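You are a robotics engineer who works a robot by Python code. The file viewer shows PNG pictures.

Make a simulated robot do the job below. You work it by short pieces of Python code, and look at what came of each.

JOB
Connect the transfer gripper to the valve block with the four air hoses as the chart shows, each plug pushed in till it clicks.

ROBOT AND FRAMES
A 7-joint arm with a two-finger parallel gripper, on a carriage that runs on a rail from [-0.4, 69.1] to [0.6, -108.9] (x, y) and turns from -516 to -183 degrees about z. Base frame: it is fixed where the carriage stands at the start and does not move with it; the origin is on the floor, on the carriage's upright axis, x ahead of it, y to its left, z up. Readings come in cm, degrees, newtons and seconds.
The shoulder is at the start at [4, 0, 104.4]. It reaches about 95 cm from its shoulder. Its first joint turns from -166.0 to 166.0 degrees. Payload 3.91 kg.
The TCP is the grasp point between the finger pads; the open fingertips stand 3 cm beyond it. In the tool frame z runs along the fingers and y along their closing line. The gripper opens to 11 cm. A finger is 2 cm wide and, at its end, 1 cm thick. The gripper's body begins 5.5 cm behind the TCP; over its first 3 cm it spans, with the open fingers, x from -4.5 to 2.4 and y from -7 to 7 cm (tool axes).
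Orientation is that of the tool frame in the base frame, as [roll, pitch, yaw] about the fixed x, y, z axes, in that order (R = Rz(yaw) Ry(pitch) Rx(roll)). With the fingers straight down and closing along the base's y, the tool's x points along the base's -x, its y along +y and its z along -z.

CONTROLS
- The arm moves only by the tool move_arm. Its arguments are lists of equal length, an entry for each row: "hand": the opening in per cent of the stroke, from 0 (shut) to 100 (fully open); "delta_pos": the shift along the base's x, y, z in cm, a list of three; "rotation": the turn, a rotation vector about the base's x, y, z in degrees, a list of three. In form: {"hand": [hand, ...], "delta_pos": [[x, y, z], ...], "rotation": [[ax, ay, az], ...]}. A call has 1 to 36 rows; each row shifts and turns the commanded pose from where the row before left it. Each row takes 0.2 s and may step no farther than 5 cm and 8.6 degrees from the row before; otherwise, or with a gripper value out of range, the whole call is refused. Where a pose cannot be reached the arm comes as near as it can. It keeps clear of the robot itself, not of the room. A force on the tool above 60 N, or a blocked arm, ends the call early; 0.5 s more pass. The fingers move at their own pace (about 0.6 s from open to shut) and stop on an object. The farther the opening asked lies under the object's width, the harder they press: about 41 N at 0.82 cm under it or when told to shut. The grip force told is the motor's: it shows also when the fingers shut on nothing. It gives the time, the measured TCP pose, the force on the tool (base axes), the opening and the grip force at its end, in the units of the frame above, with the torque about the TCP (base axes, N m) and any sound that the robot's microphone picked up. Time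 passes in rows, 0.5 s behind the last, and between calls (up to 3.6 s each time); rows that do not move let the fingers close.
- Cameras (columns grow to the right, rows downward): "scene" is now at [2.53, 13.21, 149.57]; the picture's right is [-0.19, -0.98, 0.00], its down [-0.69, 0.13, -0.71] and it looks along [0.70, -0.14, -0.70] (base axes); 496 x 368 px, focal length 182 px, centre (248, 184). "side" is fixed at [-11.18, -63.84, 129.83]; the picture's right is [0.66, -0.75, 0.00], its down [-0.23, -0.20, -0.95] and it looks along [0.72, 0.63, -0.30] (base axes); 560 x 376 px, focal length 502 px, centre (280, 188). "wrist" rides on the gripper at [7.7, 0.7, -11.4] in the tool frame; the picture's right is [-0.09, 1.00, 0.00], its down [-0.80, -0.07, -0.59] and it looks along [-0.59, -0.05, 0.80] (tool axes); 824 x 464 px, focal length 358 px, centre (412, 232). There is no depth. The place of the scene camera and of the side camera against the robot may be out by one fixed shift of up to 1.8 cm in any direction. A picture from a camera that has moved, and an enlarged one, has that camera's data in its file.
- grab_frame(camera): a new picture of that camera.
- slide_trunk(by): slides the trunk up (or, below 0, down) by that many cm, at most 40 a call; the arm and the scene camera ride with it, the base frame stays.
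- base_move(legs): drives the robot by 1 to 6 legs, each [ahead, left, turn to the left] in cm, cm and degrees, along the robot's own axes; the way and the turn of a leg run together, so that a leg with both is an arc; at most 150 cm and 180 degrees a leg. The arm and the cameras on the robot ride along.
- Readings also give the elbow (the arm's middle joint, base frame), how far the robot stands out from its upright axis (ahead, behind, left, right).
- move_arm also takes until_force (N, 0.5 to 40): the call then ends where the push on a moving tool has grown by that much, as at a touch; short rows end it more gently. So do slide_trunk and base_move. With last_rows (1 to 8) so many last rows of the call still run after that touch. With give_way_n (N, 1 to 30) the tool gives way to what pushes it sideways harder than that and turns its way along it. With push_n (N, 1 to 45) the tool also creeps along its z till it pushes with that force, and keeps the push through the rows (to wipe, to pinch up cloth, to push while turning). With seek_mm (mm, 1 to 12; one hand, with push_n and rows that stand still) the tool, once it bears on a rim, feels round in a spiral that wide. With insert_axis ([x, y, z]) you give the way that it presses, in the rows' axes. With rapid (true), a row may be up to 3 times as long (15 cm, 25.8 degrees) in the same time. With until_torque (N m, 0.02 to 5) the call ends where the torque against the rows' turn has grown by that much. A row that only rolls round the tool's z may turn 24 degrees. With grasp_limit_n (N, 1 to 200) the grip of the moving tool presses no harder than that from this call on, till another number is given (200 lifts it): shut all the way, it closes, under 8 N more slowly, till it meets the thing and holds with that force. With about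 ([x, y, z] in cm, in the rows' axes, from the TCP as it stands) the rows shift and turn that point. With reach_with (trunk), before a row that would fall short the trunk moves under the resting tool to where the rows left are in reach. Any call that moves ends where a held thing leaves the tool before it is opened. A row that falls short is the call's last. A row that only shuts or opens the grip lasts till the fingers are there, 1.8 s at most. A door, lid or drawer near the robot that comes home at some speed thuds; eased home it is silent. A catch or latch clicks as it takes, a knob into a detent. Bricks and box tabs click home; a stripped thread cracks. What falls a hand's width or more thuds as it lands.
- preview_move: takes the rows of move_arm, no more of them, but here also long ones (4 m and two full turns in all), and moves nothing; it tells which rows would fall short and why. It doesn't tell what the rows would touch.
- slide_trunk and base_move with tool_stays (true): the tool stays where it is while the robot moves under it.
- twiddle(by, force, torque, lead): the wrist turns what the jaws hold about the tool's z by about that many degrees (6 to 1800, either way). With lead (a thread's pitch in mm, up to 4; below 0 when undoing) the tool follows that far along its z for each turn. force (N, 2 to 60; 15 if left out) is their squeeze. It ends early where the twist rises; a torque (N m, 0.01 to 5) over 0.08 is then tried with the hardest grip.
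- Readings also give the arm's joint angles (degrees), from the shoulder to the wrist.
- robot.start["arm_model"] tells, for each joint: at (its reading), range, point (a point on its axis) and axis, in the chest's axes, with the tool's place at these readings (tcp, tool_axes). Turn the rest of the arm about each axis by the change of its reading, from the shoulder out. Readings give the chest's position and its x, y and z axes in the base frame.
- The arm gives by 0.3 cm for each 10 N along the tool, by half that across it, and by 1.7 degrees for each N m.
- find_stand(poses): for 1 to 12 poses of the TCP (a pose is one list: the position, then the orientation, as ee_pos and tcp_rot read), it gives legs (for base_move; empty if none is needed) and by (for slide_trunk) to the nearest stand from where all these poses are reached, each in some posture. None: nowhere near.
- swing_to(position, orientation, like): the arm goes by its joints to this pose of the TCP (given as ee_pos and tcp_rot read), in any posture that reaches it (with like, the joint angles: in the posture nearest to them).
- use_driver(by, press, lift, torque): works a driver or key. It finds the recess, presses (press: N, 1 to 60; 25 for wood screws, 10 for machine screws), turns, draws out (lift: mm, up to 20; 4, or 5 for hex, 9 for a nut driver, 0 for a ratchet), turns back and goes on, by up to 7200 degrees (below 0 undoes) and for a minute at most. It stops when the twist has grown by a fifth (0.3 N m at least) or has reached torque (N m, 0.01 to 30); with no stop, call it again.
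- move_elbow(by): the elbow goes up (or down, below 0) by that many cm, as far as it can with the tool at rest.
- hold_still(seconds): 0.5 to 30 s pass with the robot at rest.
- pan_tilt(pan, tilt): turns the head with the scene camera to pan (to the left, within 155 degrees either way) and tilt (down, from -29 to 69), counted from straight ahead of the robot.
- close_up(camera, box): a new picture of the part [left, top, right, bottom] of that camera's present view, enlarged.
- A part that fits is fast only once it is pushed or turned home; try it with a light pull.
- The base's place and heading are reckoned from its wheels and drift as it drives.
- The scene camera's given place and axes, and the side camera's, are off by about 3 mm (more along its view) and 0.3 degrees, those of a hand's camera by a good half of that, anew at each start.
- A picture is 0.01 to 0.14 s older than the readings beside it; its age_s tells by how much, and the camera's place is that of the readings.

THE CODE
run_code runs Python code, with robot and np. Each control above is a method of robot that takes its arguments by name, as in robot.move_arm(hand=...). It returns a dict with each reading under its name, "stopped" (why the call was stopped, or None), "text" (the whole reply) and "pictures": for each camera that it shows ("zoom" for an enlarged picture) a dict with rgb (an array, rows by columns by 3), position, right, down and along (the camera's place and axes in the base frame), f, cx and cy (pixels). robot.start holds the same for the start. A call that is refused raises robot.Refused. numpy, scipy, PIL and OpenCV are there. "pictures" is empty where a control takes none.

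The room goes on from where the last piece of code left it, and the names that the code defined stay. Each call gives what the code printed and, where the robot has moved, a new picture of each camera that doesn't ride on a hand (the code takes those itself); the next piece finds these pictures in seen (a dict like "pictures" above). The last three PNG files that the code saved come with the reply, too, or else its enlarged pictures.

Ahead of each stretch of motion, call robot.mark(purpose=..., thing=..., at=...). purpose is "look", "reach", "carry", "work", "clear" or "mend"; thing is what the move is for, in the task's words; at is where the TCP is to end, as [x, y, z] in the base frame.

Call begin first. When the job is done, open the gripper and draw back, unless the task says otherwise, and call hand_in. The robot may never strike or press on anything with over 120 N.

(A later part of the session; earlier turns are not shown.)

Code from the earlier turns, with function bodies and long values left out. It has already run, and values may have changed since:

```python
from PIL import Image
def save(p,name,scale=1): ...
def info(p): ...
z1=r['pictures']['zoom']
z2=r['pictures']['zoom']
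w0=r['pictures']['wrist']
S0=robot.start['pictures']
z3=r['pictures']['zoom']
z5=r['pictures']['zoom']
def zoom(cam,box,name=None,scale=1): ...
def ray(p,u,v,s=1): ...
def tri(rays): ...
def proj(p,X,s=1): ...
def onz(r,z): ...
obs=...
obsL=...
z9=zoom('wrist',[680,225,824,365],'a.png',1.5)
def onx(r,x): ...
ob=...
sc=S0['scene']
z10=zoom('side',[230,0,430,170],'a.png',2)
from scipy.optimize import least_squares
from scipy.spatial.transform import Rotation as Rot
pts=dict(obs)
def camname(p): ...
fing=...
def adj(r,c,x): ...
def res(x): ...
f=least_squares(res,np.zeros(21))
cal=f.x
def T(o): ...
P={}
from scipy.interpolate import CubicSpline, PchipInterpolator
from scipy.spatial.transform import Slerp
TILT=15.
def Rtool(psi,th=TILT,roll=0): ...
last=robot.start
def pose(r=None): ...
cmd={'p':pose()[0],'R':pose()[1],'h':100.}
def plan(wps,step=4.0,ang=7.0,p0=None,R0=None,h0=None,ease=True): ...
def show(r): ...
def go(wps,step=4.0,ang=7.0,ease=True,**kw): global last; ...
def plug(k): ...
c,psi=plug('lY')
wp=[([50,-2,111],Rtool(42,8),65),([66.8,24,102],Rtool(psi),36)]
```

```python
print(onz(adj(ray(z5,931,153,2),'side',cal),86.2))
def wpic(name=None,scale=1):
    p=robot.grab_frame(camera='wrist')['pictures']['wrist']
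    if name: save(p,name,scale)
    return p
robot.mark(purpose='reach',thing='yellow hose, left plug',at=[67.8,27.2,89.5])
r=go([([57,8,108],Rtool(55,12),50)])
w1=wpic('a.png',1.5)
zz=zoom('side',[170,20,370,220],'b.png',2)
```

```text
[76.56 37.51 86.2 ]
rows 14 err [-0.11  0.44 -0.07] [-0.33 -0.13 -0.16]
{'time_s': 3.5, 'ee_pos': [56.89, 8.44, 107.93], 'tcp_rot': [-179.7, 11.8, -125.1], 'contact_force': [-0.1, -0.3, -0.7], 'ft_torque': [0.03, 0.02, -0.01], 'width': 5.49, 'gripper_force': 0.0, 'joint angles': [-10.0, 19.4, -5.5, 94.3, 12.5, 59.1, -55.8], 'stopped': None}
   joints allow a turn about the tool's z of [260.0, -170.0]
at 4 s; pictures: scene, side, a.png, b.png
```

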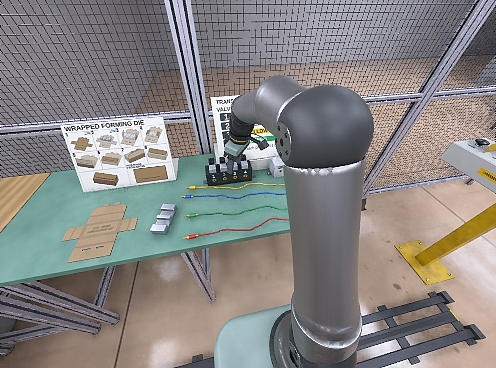

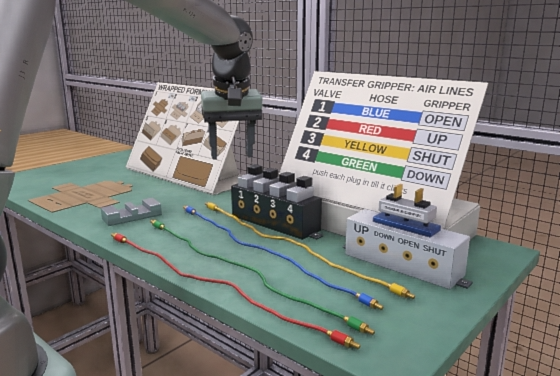

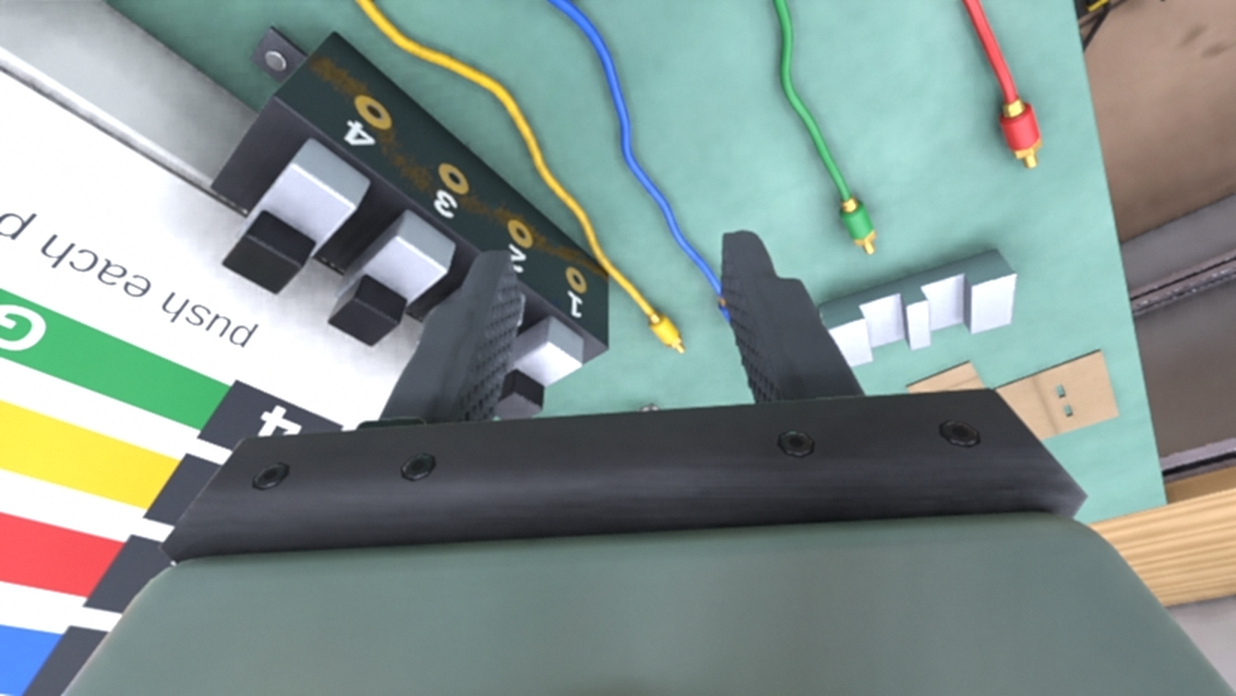

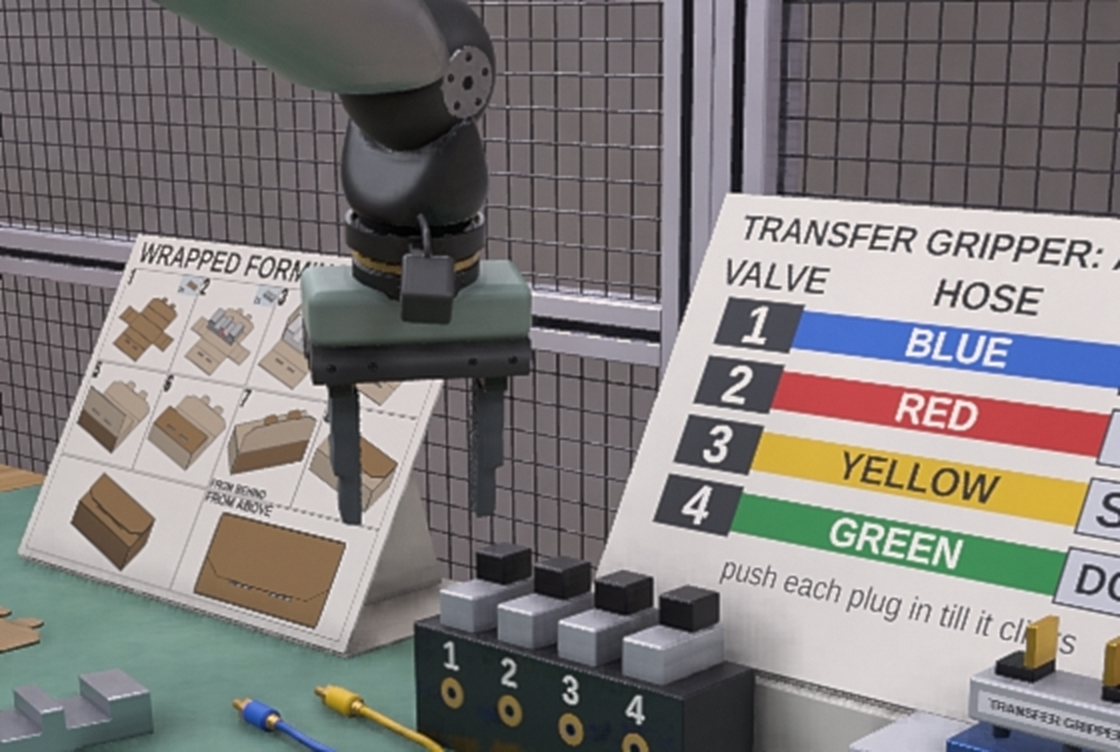

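```python
import cv2
def zat(cam,X,half,ref=None,name=None,scale=1):
    ref=ref or robot.grab_frame(camera=cam)['pictures'][cam]
    u,v=proj(ref,X); H,W=ref['rgb'].shape[:2]
    hw=half; hh=half*H/W
    u=min(max(u,hw),W-hw); v=min(max(v,hh),H-hh)
    return zoom(cam,[int(u-hw),int(v-hh),int(u+hw),int(v+hh)],name,scale)
def ringfit(p,X,xface=None,R=1.35,n=108,dbg=None):
    """rectify the face plane round X and fit circle to the outer edge of the brass ring; returns pixel of the centre"""
    X=np.array(X,float); g=np.linspace(-R*1.4,R*1.4,2*n)
    Y,Z=np.meshgrid(g,g); Q=np.stack([np.zeros_like(Y),Y,Z],-1)+X
    d=Q-p['position']; zz=d@p['along']
    mu=(d@p['right'])/zz*p['f']+p['cx']-.5; mv=(d@p['down'])/zz*p['f']+p['cy']-.5
    im=cv2.remap(np.ascontiguousarray(p['rgb']),mu.astype('f4'),mv.astype('f4'),cv2.INTER_LINEAR)
    f=im.astype(float); s=cv2.GaussianBlur((f[...,0]+f[...,1])/2-f[...,2],(0,0),1.5)
    px=g[1]-g[0]; best=None
    a=np.linspace(0,2*np.pi,90,endpoint=False)
    from scipy.ndimage import map_coordinates
    def score(c,rr):
        def sm(r_): return map_coordinates(s,[(c[1]+r_*np.sin(a)-g[0])/px,(c[0]+r_*np.cos(a)-g[0])/px],order=1,mode='nearest')
        return np.mean(np.clip(sm(rr-.05)-sm(rr+.05),-5,40))
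    for cy in np.arange(-.7,.71,.05):
        for cz in np.arange(-.7,.71,.05):
            sc_=score((cy,cz),RR)
            if best is None or sc_>best[0]: best=(sc_,cy,cz)
    from scipy.optimize import minimize
    m=minimize(lambda x:-score(x[:2],x[2]),[best[1],best[2],RR],method='Nelder-Mead',options=dict(initial_simplex=np.array([best[1],best[2],RR])+np.vstack([np.zeros(3),np.eye(3)*.03])))
    C=X+[0,m.x[0],m.x[1]]
    if dbg is not None:
        cv2.circle(im,(int((m.x[0]-g[0])/px),int((m.x[1]-g[0])/px)),int(m.x[2]/px),(255,0,0),1); dbg.append(im[::-1,::-1])
    return C,m.x[2],-m.fun
RR=1.0
dbg=[]; PV={k:[] for k in ['V1','V2','V3','V4','UP','DOWN','OPEN','SHUT']}
for k in ['V1','V2','V3','V4']:
    z=zat('wrist',P[k],70,w1); C,rr,s=ringfit(z,P[k],dbg=dbg); print(k,C,rr,s); PV[k].append(ray(z,*proj(z,C)))
C,rr,s=ringfit(z9,P['V1'],dbg=dbg); print(C,rr,s); PV['V1'].append(ray(z9,*proj(z9,C))); print(tri(PV['V1']))
Image.fromarray(np.hstack(dbg)).save('a.png')
zY=zat('wrist',plug('lY')[0],70,w1,'b.png'); print(proj(zY,P['lYtip']),proj(zY,P['lYend']))
zR=zat('wrist',(plug('lR')[0]+plug('lG')[0])/2,110,w1,'c.png'); print([proj(zR,P[k]) for k in ['lGtip','lGend','lRtip','lRend']])
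info(w1); print(last['robot x, y, heading'],last['chest position'])
```

```text
V1 [67.74 17.17 90.54] 0.97 40.0
V2 [67.75 12.28 90.55] 0.9395780612803233 39.96721017694046
V3 [67.86  7.4  90.45] 0.9333333333333333 40.0
V4 [67.91  2.45 90.41] 0.9499999999999997 40.0
[67.74 17.27 90.21] 0.9699836660507196 31.40615956244842
(array([68.07, 17.56, 89.94]), array([0.05, 0.05]))
[483.27 320.01] [364.79 172.63]
[array([260.43, 421.76]), array([199.04, 287.59]), array([667.04, 203.46]), array([614.33,  39.98])]
{'position': array([ 50.72,   0.71, 117.58]), 'right': array([-0.77,  0.64,  0.01]), 'down': array([0.44, 0.5 , 0.75]), 'along': array([ 0.47,  0.58, -0.67]), 'f': 358.3, 'cx': 412.0, 'cy': 232.0, 'age_s': 0.136}
[-0.34, -0.03, 0.0] [0.08, 0.07, 104.41]
at 4 s; pictures: a.png, b.png, c.png
```

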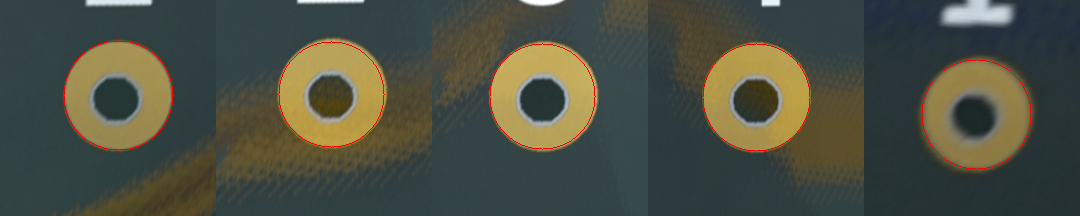

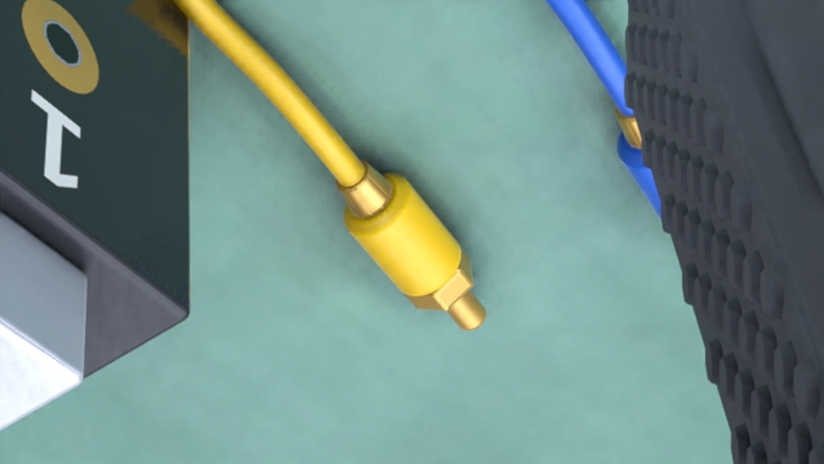

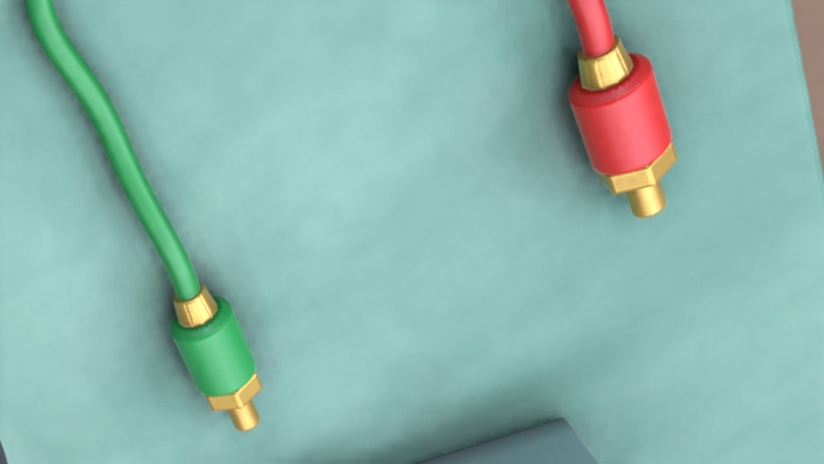

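```python
G=np.array([0,0,2.5])
def tcp_for(c,R,g=G): return np.array(c)-R.apply(g)
c,psi=plug('lY'); Rg=Rtool(psi); pg=tcp_for(c,Rg); print(pg)
r=go([([65,22,102],Rtool(76,14),40),(pg+[0,-0.5,5.5],Rg,36)])
w2=wpic('a.png',1.5); info(w2)
zY2=zat('wrist',c,90,w2,'b.png',1.5); print(proj(zY2,P['lYtip'],1.5),proj(zY2,P['lYend'],1.5))
zz=zat('side',c+[0,-3,7],70,None,'c.png',2)
```

```text
[67.76 27.16 89.57]
rows 8 err [ 0.14 -0.02 -0.03] [-0.18  0.13 -0.1 ]
{'time_s': 5.7, 'ee_pos': [67.9, 26.64, 95.04], 'tcp_rot': [179.9, 14.8, -98.6], 'contact_force': [0.3, -0.1, 0.4], 'ft_torque': [-0.05, 0.0, -0.01], 'width': 3.98, 'gripper_force': 0.1, 'joint angles': [-17.2, 51.1, 3.1, 61.5, 12.2, 61.1, -67.7], 'stopped': None}
   joints allow a turn about the tool's z of [260.0, -130.0]
{'position': array([ 65.59,  16.49, 104.1 ]), 'right': array([-0.97,  0.23,  0.03]), 'down': array([0.17, 0.6 , 0.78]), 'along': array([ 0.17,  0.76, -0.63]), 'f': 358.3, 'cx': 412.0, 'cy': 232.0, 'age_s': 0.14}
[650.43 664.27] [593.33 104.8 ]
at 6 s; pictures: scene, side, a.png, b.png, c.png
```

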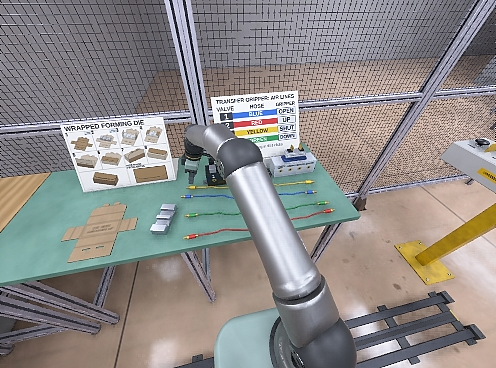

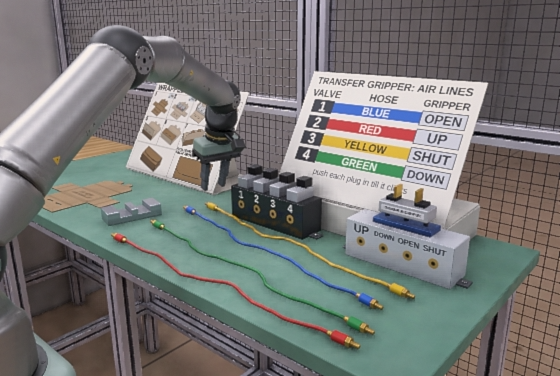

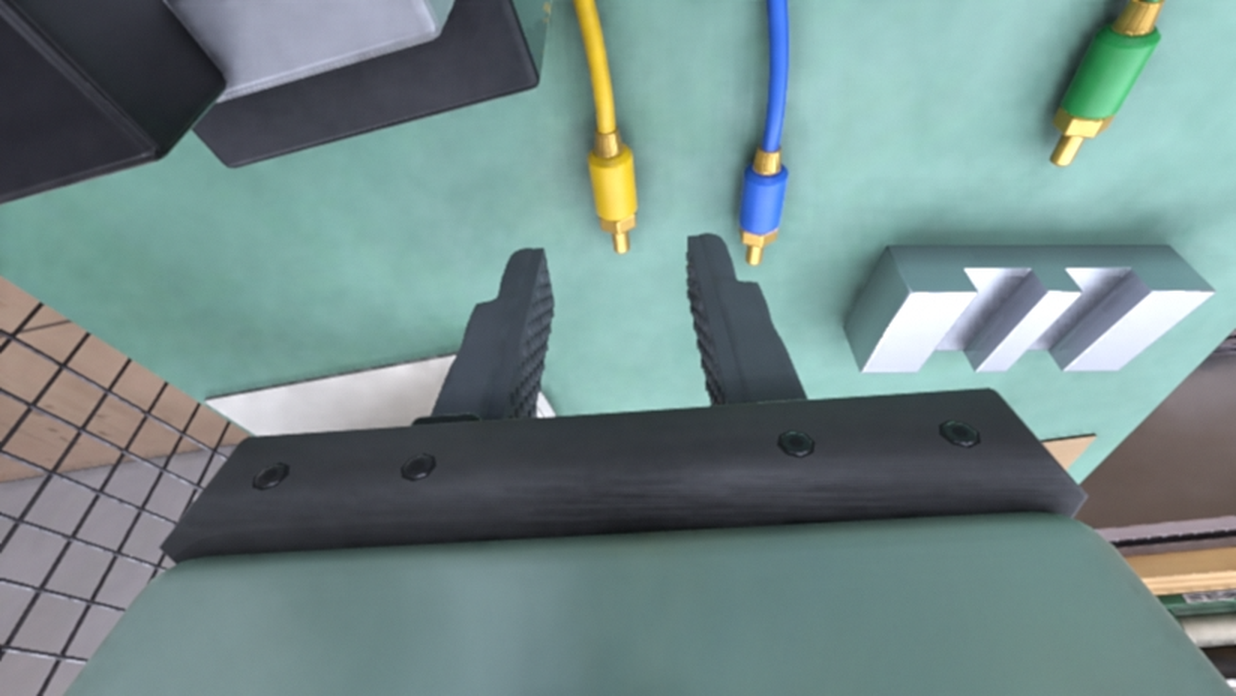

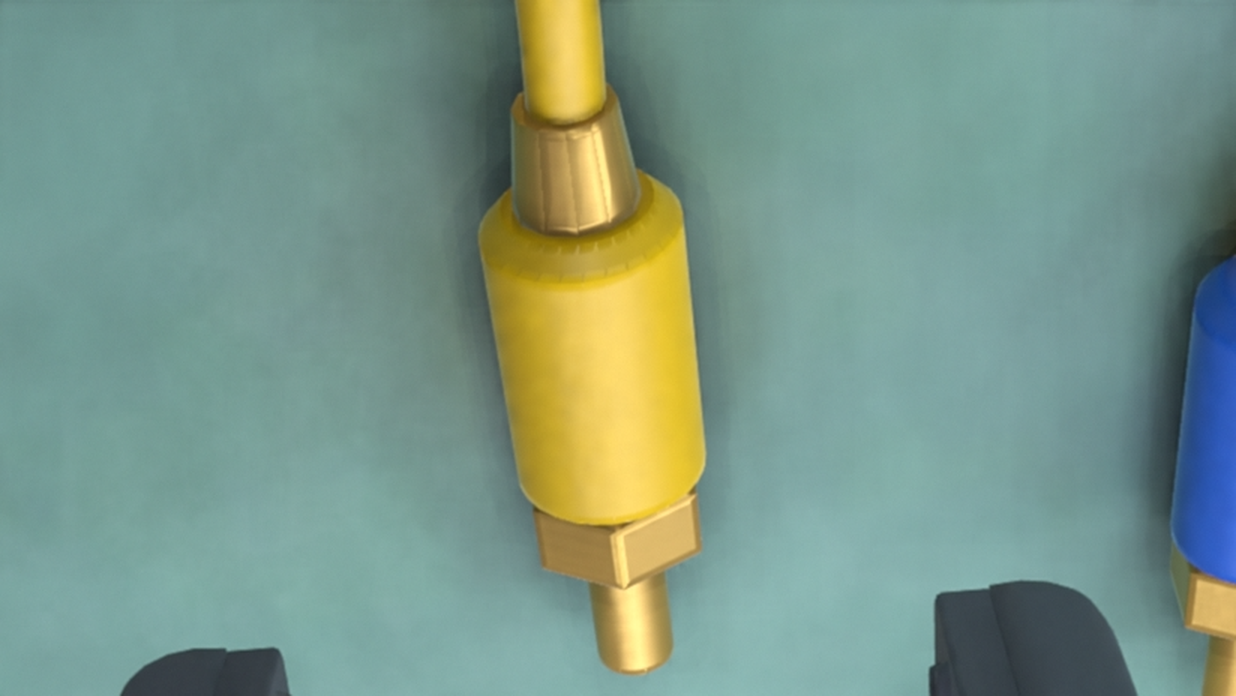

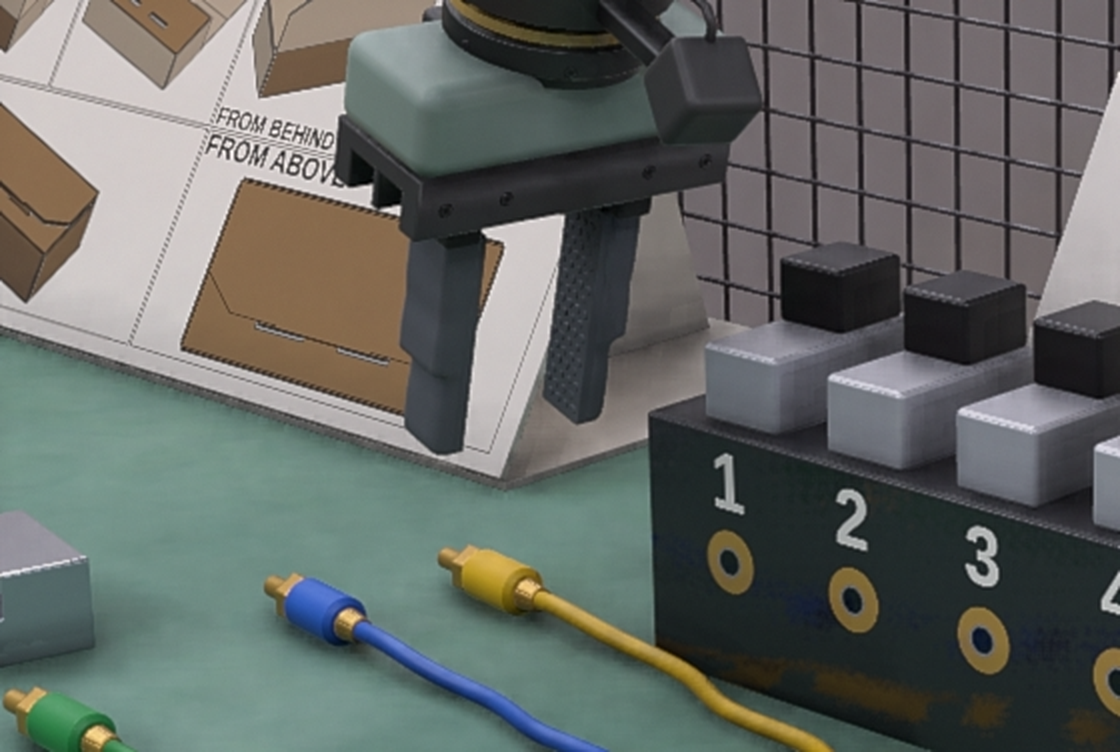

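```python
OBS={}
def add(k,p,u,v,s=1,sig=1.): OBS.setdefault(k,[]).append((p,u/s,v/s,sig))
for k,o in obs.items():
    for a in o: add('r'+k,*a)
for k,o in obsL.items():
    for a in o: add(('l' if k[1:] in('tip','end') else '')+k,*a)
for a in ob['valve TL front']: add('vTL',*a)
add('vTL',z9,1041,357,1.5); add('vTL',zY,188,316); add('vTL',w2,539,80,1.5)
add('lYtip',z9,1181,198,1.5); add('lYend',z9,1030,193,1.5); add('lBend',z9,1185,65,1.5); add('V2',z9,681,286,1.5)
add('lYtip',zY2,636,660,1.5); add('lYend',zY2,565,101,1.5)
add('lBtip',w2,753,261,1.5); add('lBend',w2,769,148,1.5); add('lGtip',w2,1060,160,1.5)
add('lYtip',zY,473,319); add('lYend',zY,352,175); add('lGtip',zR,247,422); add('lGend',zR,189,293); add('lRtip',zR,649,205); add('lRend',zR,598,45)
for k in PV:
    for i,(o,d) in enumerate(PV[k]):
        p=w1 if i==0 else w0
        add(k,p,*proj(p,o+d*30))
KN=[(np.array(X),a[0],a[1]/a[3],a[2]/a[3],.1) for X,a in fing]
p_,R_=pose()
KN+=[(p_+R_.apply([.95,-1.99,2.95]),zY2,281/1.5,649/1.5,.06),(p_+R_.apply([.95,1.99,2.95]),zY2,935/1.5,594/1.5,.06)]
KN+=[(p_+R_.apply([.95,-1.99,2.95]),zz,583/2,421/2,.1)]
def cam(p,x):
    c=camname(p); i={'scene':0,'side':1,'wrist':2}[c]
    B=np.array([p['right'],p['down'],p['along']]).T
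    o=p['position']+B@x[3+6*i:6+6*i]+(x[:3] if i<2 else 0)
    B2=B@Rot.from_rotvec(np.radians(x[6+6*i:9+6*i])).as_matrix()
    q=dict(p); q.update(position=o,right=B2[:,0],down=B2[:,1],along=B2[:,2]); return q
def camname(p):
    q=p['position']
    return 'scene' if np.linalg.norm(q[:2]-[2.53,13.21])<1 else 'side' if abs(q[0]+11.18)<.1 else 'wrist'
def res(x):
    out=[]
    for k,o in OBS.items():
        rs=[ray(cam(p,x),u,v) for p,u,v,s in o]
        X,_=tri(rs)
        for (oo,d),a in zip(rs,o): out+=list(np.cross(X-oo,d)/(0.05*a[3]))
    for X,p,u,v,s in KN:
        oo,d=ray(cam(p,x),u,v); out+=list(np.cross(X-oo,d)/s)
    out+=list(x[:3]/1.2)
    for i,s in enumerate([1,1,.55]):
        out+=list(x[3+6*i:6+6*i]/(0.25*s))+list(x[6+6*i:9+6*i]/(0.25*s))
    return np.array(out)
def BA(verbose=True):
    global CAL
    f=least_squares(res,np.zeros(21),loss='soft_l1',f_scale=2); CAL=f.x; print(CAL.reshape(-1,3),f.cost)
    for k,o in OBS.items():
        P[k],e=tri([ray(cam(p,CAL),u,v) for p,u,v,s in o])
        if verbose: print(k,P[k],e)
    for X,p,u,v,s in KN:
        oo,d=ray(cam(p,CAL),u,v); print('kn',np.linalg.norm(np.cross(X-oo,d)).round(2),end=' ')
BA()
```

```text
[[ 0.79  0.77 -0.13]
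 [-0.11  0.02  0.03]
 [-0.07  0.34  0.24]
 [ 0.06 -0.02 -0.05]
 [-0.01  0.14 -0.09]
 [-0.06  0.    0.04]
 [ 0.   -0.    0.16]] 39.675410105359596
rRtip [ 42.68 -31.69  87.05] [0.05 0.02 0.04]
rGtip [ 47.01 -31.44  87.04] [0.03 0.02 0.02]
rBtip [ 53.91 -28.91  87.08] [0.01 0.01 0.01]
rYtip [ 60.38 -31.15  87.11] [0.02 0.02 0.01]
rRend [ 42.66 -26.29  86.97] [0.02 0.01 0.02]
rGend [ 47.45 -26.04  86.98] [0.01 0.01 0.02]
rBend [ 54.72 -23.53  87.  ] [0.   0.02 0.03]
rYend [ 61.12 -25.79  87.03] [0.02 0.02 0.02]
lRtip [41.88 31.12 86.83] [0.02 0.04 0.05]
lGtip [52.13 31.16 86.89] [0.04 0.04 0.06 0.08]
lBtip [63.26 33.2  86.93] [0.03 0.01 0.04]
lYtip [68.57 31.06 87.  ] [0.01 0.04 0.09 0.04 0.1 ]
lRend [41.98 25.76 86.82] [0.01 0.02 0.01]
lGend [51.74 25.81 86.9 ] [0.04 0.02 0.05]
lBend [62.46 27.89 86.97] [0.03 0.05 0.09 0.02]
lYend [67.83 25.73 87.02] [0.03 0.03 0.07 0.03 0.1 ]
V1 [68.   17.35 90.16] [0.01 0.03 0.01 0.04]
V2 [68.02 12.39 90.14] [0.03 0.05 0.06 0.03]
V3 [68.06  7.42 90.14] [0.02 0.01 0.03]
V4 [68.09  2.42 90.13] [0.02 0.02 0.03]
UP [ 68.15 -15.57  90.21] [0. 0.]
DOWN [ 68.17 -20.56  90.15] [0.01 0.01]
OPEN [ 68.13 -25.57  90.23] [0.02 0.02]
SHUT [ 68.19 -30.57  90.21] [0.01 0.01]
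vTL [67.96 20.63 94.13] [0.09 0.09 0.03 0.06 0.11]
kn 0.07 kn 0.15 kn 0.09 kn 0.03 kn 0.15 kn 0.44
at 6 s; pictures: none, as the robot has not moved
```

```python
print(w1['position'],zY['position'],w2['position'],zY2['position'])
q=cam(zY2,CAL)
t=onz(ray(q,636,660,1.5),87.0); e=onz(ray(q,565,101,1.5),87.0); print(t,e,np.linalg.norm(t-e))
d=(t-e)/np.linalg.norm(t-e); c=e+d*2.15; psi=np.degrees(np.arctan2(d[1],d[0])); print(c,psi)
G=np.array([0,0,2.6])
Rg=Rtool(psi); pg=tcp_for(c,Rg,G); print(pg)
off=pose()[0]-cmd['p']
robot.mark(purpose='reach',thing='yellow hose, left plug',at=pg.tolist())
cmd['p'],cmd['R']=pose()
r=go([(pg+[0,0,0.8],Rg,34)],step=2.0)
r=go([(pg,Rg,34)],step=0.3,until_force=3)
zz=zat('side',c+[0,-2,4],60,None,'c.png',2)
w3=wpic('a.png',1.5)
```

```text
[ 50.72   0.71 117.58] [ 50.72   0.71 117.58] [ 65.59  16.49 104.1 ] [ 65.59  16.49 104.1 ]
[68.53 31.07 87.  ] [67.81 25.73 87.  ] 5.391776035147454
[68.1  27.86 87.  ] 82.26912456552442
[68.   27.19 89.51]
rows 3 err [-0.28  0.12 -0.04] [ 0.09 -0.11  0.  ]
{'time_s': 6.8, 'ee_pos': [67.72, 27.31, 90.27], 'tcp_rot': [-179.9, 15.1, -97.7], 'contact_force': [0.7, 0.2, 0.4], 'ft_torque': [-0.01, 0.04, 0.02], 'width': 3.7, 'gripper_force': 0.0, 'joint angles': [-17.1, 54.5, 4.0, 63.1, 12.2, 56.1, -69.3], 'stopped': None}
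   joints allow a turn about the tool's z of [260.0, -130.0]
rows 3 err [-0.17 -0.08 -0.06] [ 0.09 -0.11  0.  ]
{'time_s': 7.9, 'ee_pos': [67.83, 27.11, 89.45], 'tcp_rot': [-179.9, 15.1, -97.7], 'contact_force': [-0.2, 0.3, 0.3], 'ft_torque': [-0.01, -0.02, 0.0], 'width': 3.7, 'gripper_force': 0.1, 'joint angles': [-17.0, 55.1, 4.2, 63.4, 12.2, 55.2, -69.6], 'stopped': None}
   joints allow a turn about the tool's z of [260.0, -130.0]
at 8 s; pictures: scene, side, c.png, a.png
```

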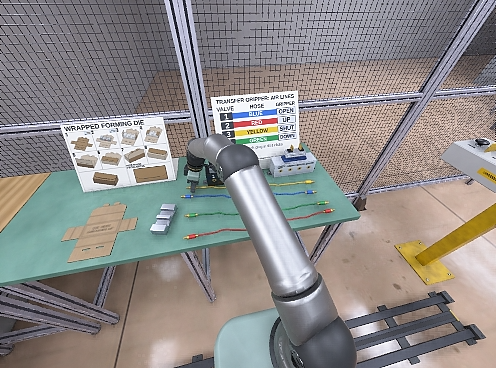

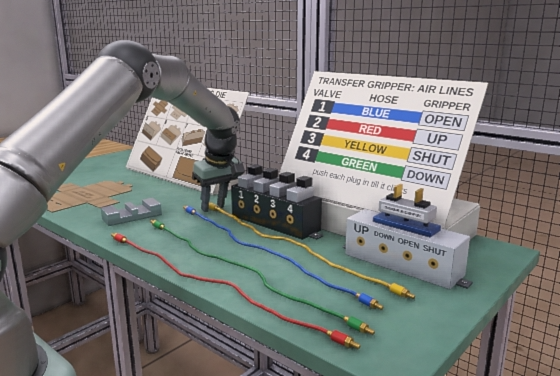

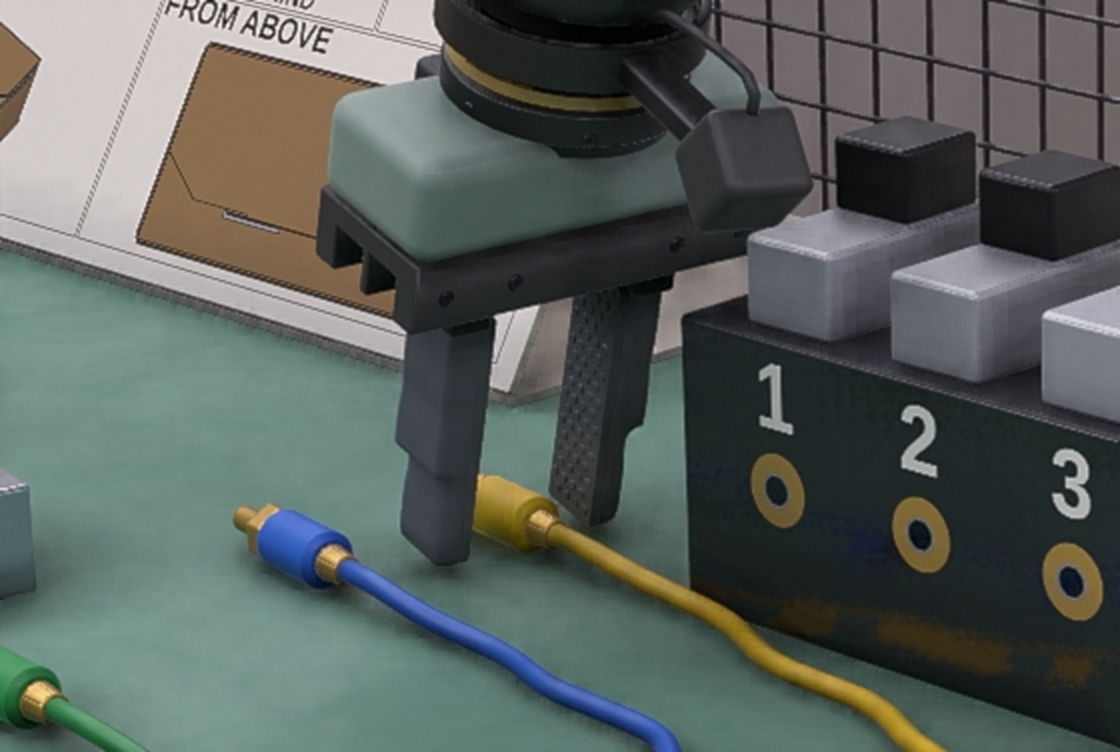

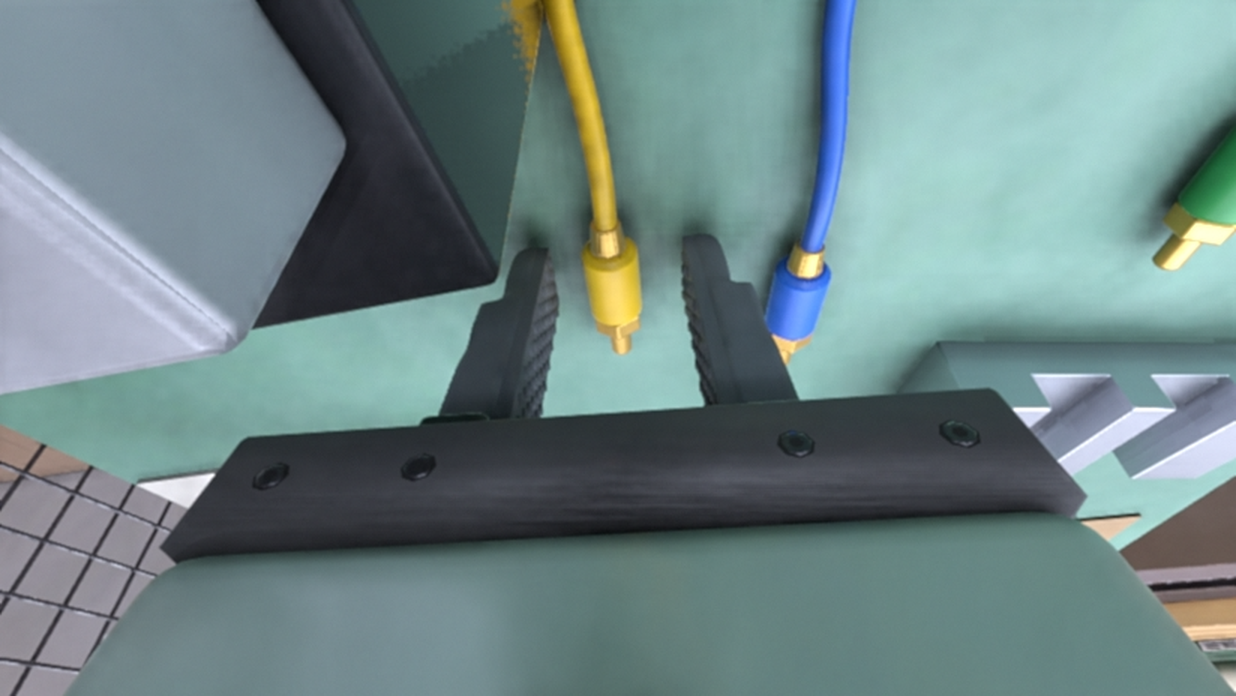

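```python
cmd['p']=cmd['p']-off
cmd['R']=Rot.from_rotvec([0.18,-0.13,0.1],degrees=True)*cmd['R']
zY3=zat('wrist',c,100,w3,'a.png',1.5)
q=cam(zY3,CAL); print(proj(q,t,1.5),proj(q,e,1.5))
p_,R_=pose()
for s in (-1,1):
    for x in (1,-1): print(proj(q,p_+R_.apply([x,s*1.85,3]),1.5))
zs=zat('side',c+[0,-1,0],30,None,'b.png',2)
```

```text
[663.04 627.88] [597.13 111.76]
[376.22 202.26]
[418.31 441.42]
[897.69 158.6 ]
[903.35 403.6 ]
at 8 s; pictures: a.png, b.png
```

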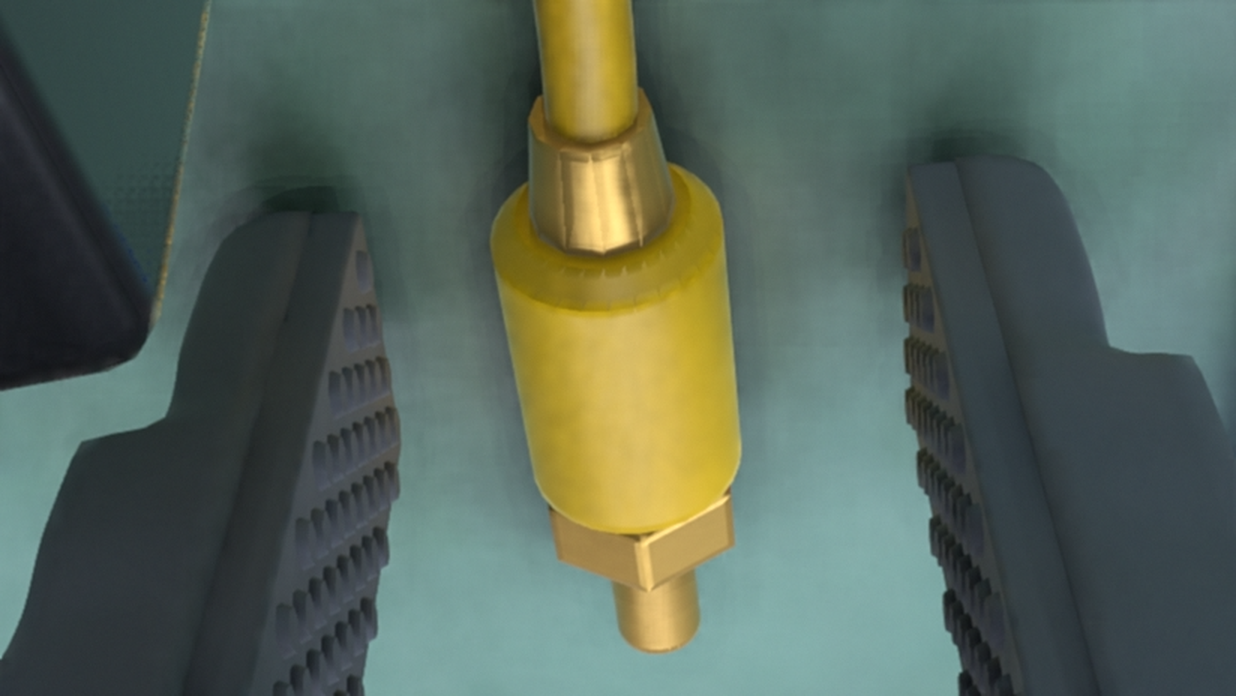

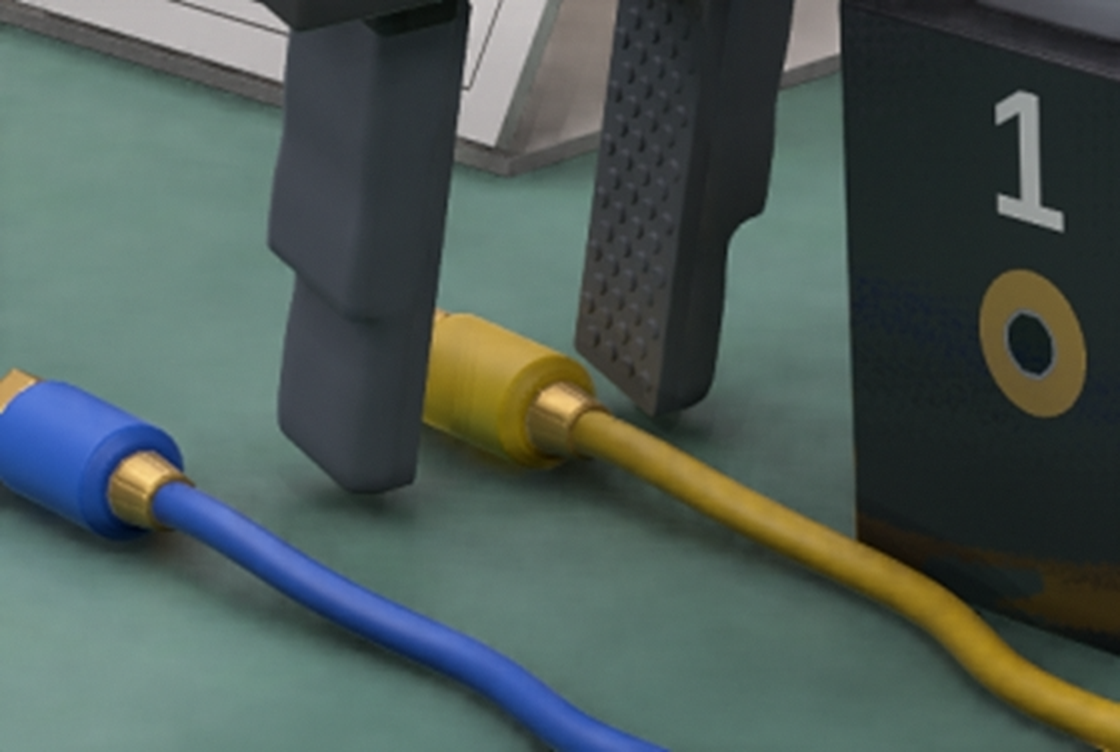

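```python
def grip(h,n=1,dp=(0,0,0),**kw):
    global last
    r=robot.move_arm(hand=[h]*n,delta_pos=[list(np.array(dp)/n)]*n,rotation=[[0,0,0]]*n,**kw); last=r; cmd['h']=h; cmd['p']=cmd['p']+np.array(dp); show(r); return r
r=grip(0,3,dp=(0.1,0,-0.1))
w4=wpic()
p_,R_=pose()
zH=zat('wrist',p_+R_.apply([-1,0,2.9]),100,w4,'a.png',1.5)
zs=zat('side',c+[0,-1,0],30,None,'b.png',2)
```

```text
{'time_s': 8.9, 'ee_pos': [67.85, 27.18, 89.44], 'tcp_rot': [-179.9, 15.1, -97.7], 'contact_force': [-0.1, -0.2, 1.1], 'ft_torque': [0.01, 0.0, 0.06], 'width': 1.44, 'gripper_force': 41.1, 'joint angles': [-17.0, 55.3, 4.1, 63.0, 12.2, 55.4, -69.5], 'stopped': None}
   joints allow a turn about the tool's z of [260.0, -130.0]
at 9 s; pictures: scene, side, a.png, b.png
```

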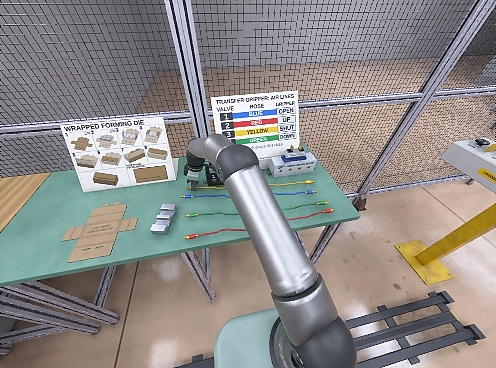

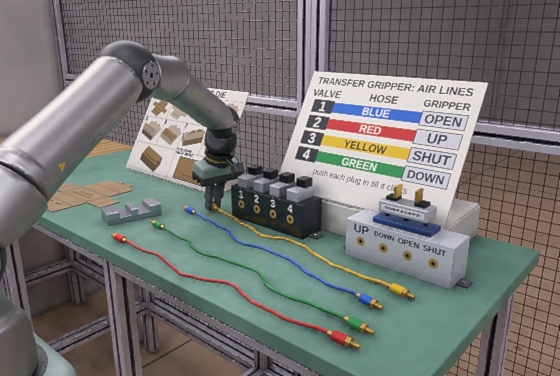

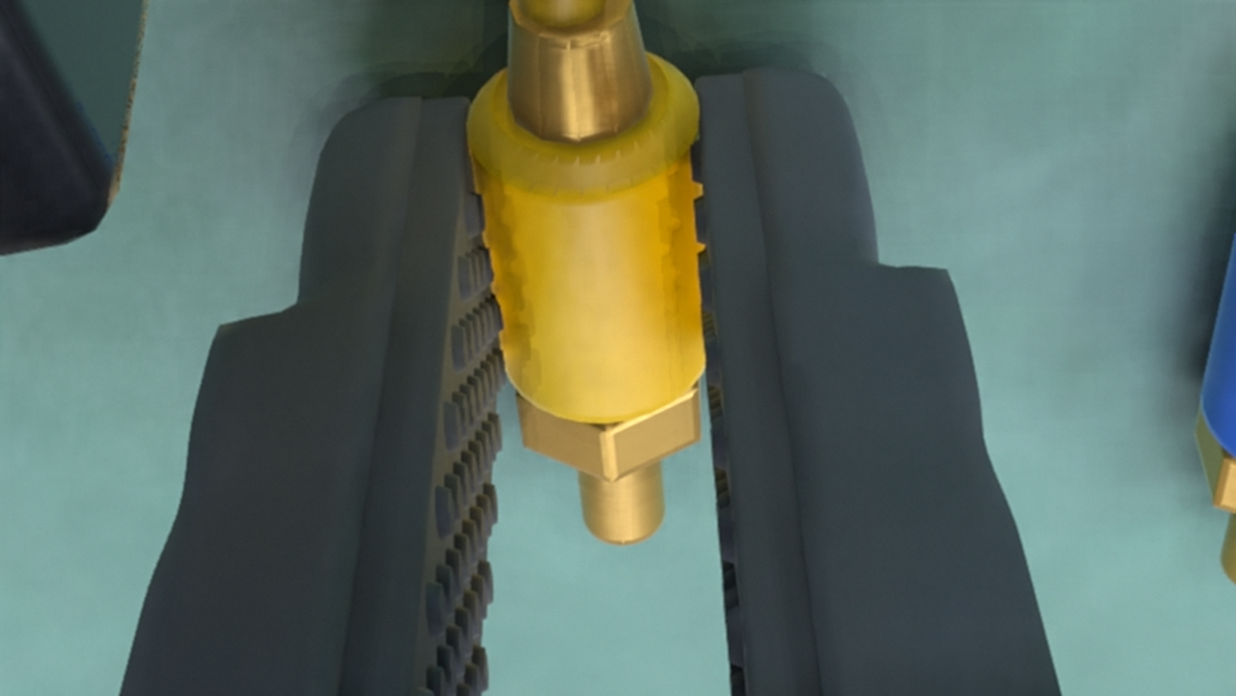

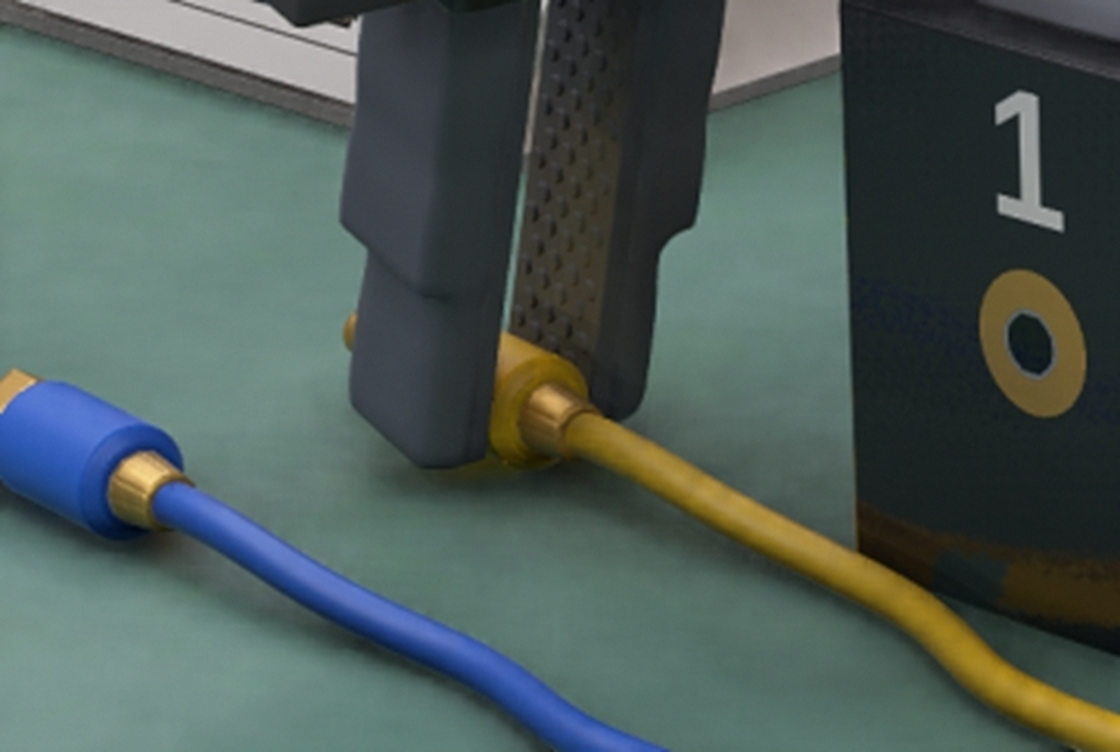

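```python
q=cam(zH,CAL); p_,R_=pose()
t=onz(ray(q,624,521,1.5),87.0); tipT=R_.inv().apply(t-p_); print(t,tipT)
PSI=0.35
def at_tip(tip,psi,th=TILT,h=0): 
    R=Rtool(psi,th); return (np.array(tip,float)-R.apply(tipT),R,h)
def at_c(c,psi,h=0,th=TILT):
    R=Rtool(psi,th); return (np.array(c,float)-R.apply(G),R,h)
pre=at_tip(P['V3']+[-2.2,0,0],PSI)
robot.mark(purpose='carry',thing='yellow hose, left plug to valve port 3',at=pre[0].tolist())
r=go([at_c([66.5,26.8,91],80),at_c([60,19,93.5],48)],step=2.5,ang=6)
w5=wpic('a.png',1.5)
zs=zoom('side',[150,130,430,320],'b.png',2)
```

```text
[68.55 30.79 87.  ] [-2.91 -0.21  3.31]
rows 8 err [-0.04 -0.02  0.19] [ 0.13  0.14 -0.15]
{'time_s': 10.9, 'ee_pos': [59.51, 18.48, 96.2], 'tcp_rot': [179.8, 15.0, -132.2], 'contact_force': [-0.6, -0.2, 0.4], 'ft_torque': [0.02, 0.01, -0.02], 'width': 1.44, 'gripper_force': 41.1, 'joint angles': [-20.0, 31.8, -6.1, 95.9, 17.5, 41.1, -44.8], 'stopped': None}
   joints allow a turn about the tool's z of [250.0, -180.0]
at 12 s; pictures: scene, side, a.png, b.png
```

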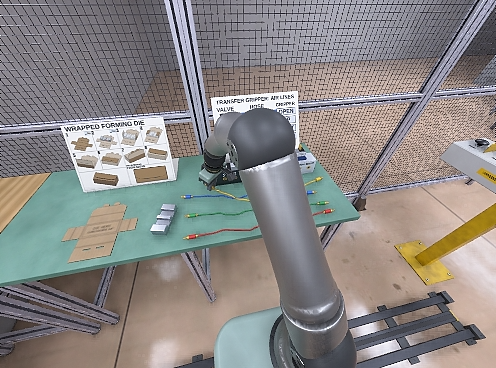

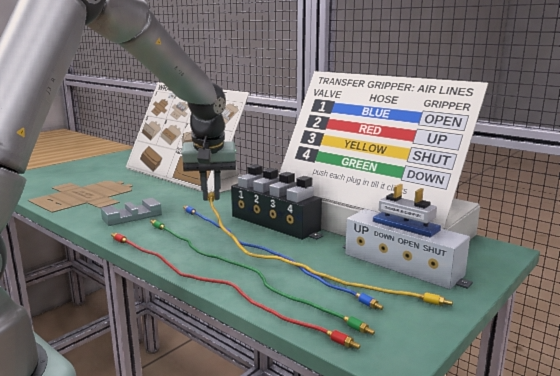

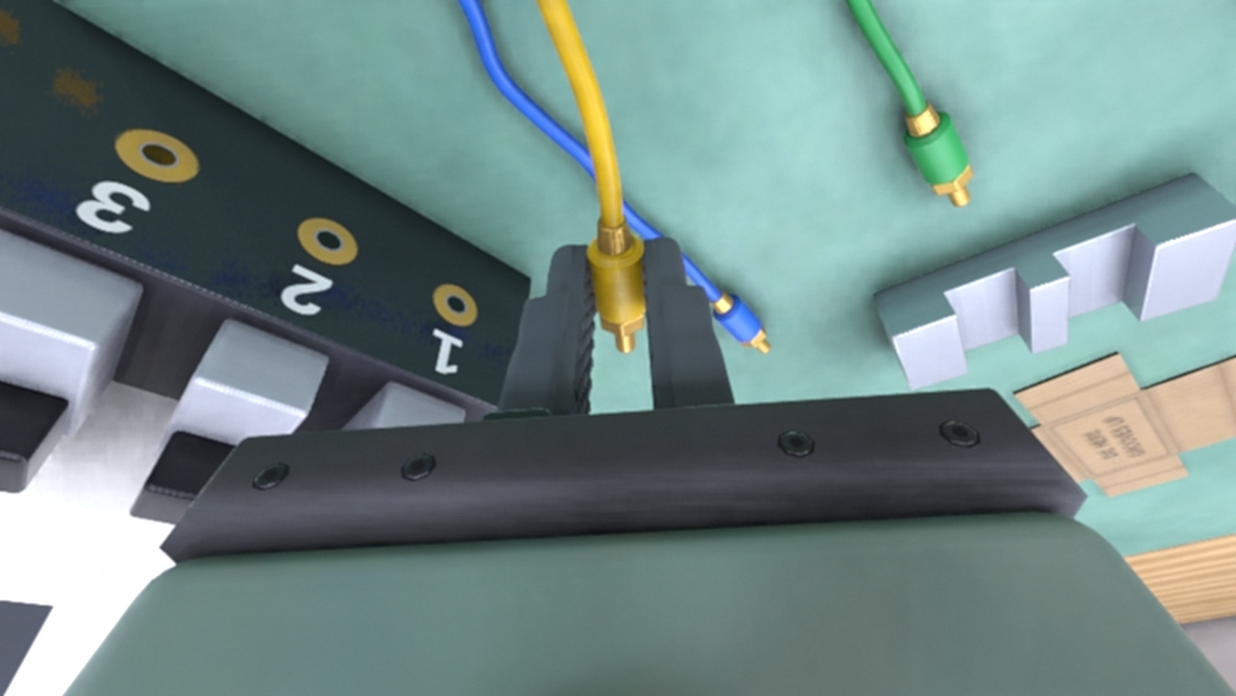

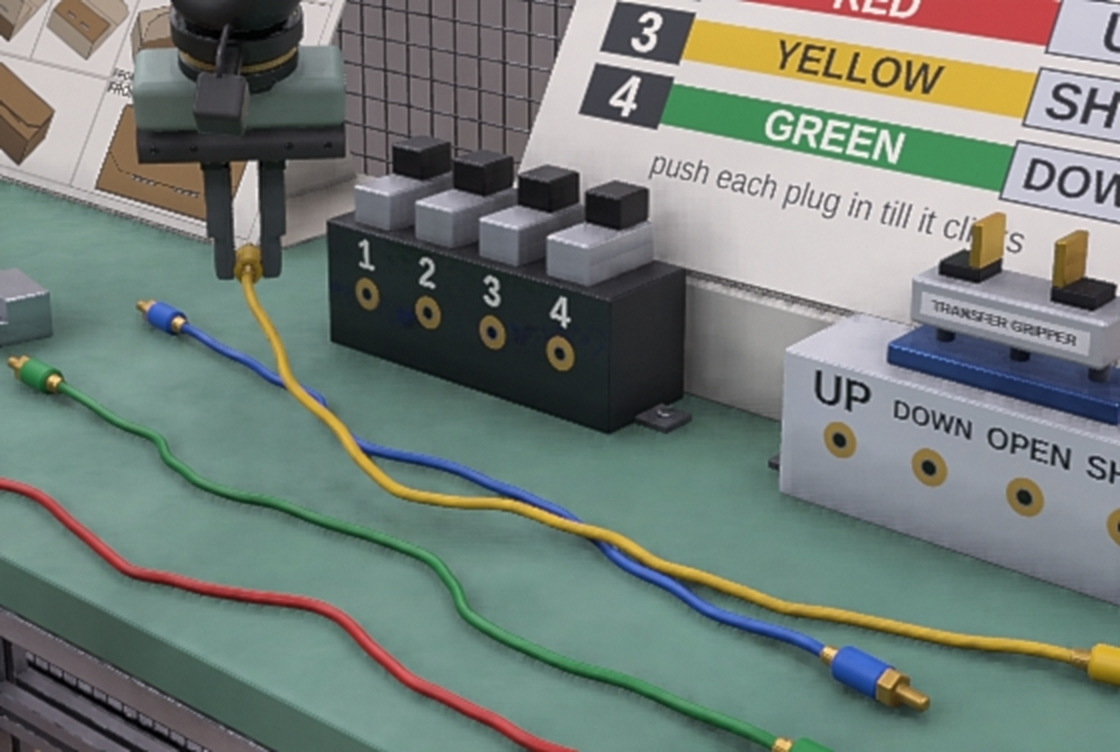

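```python
zs1=zoom('side',[380,240,560,361],'a.png',2)
zc1=zoom('scene',[170,140,350,274],'b.png',2)
zs2=zoom('side',[180,170,470,365],'c.png',2)
```

```text
at 12 s; pictures: a.png, b.png, c.png
```

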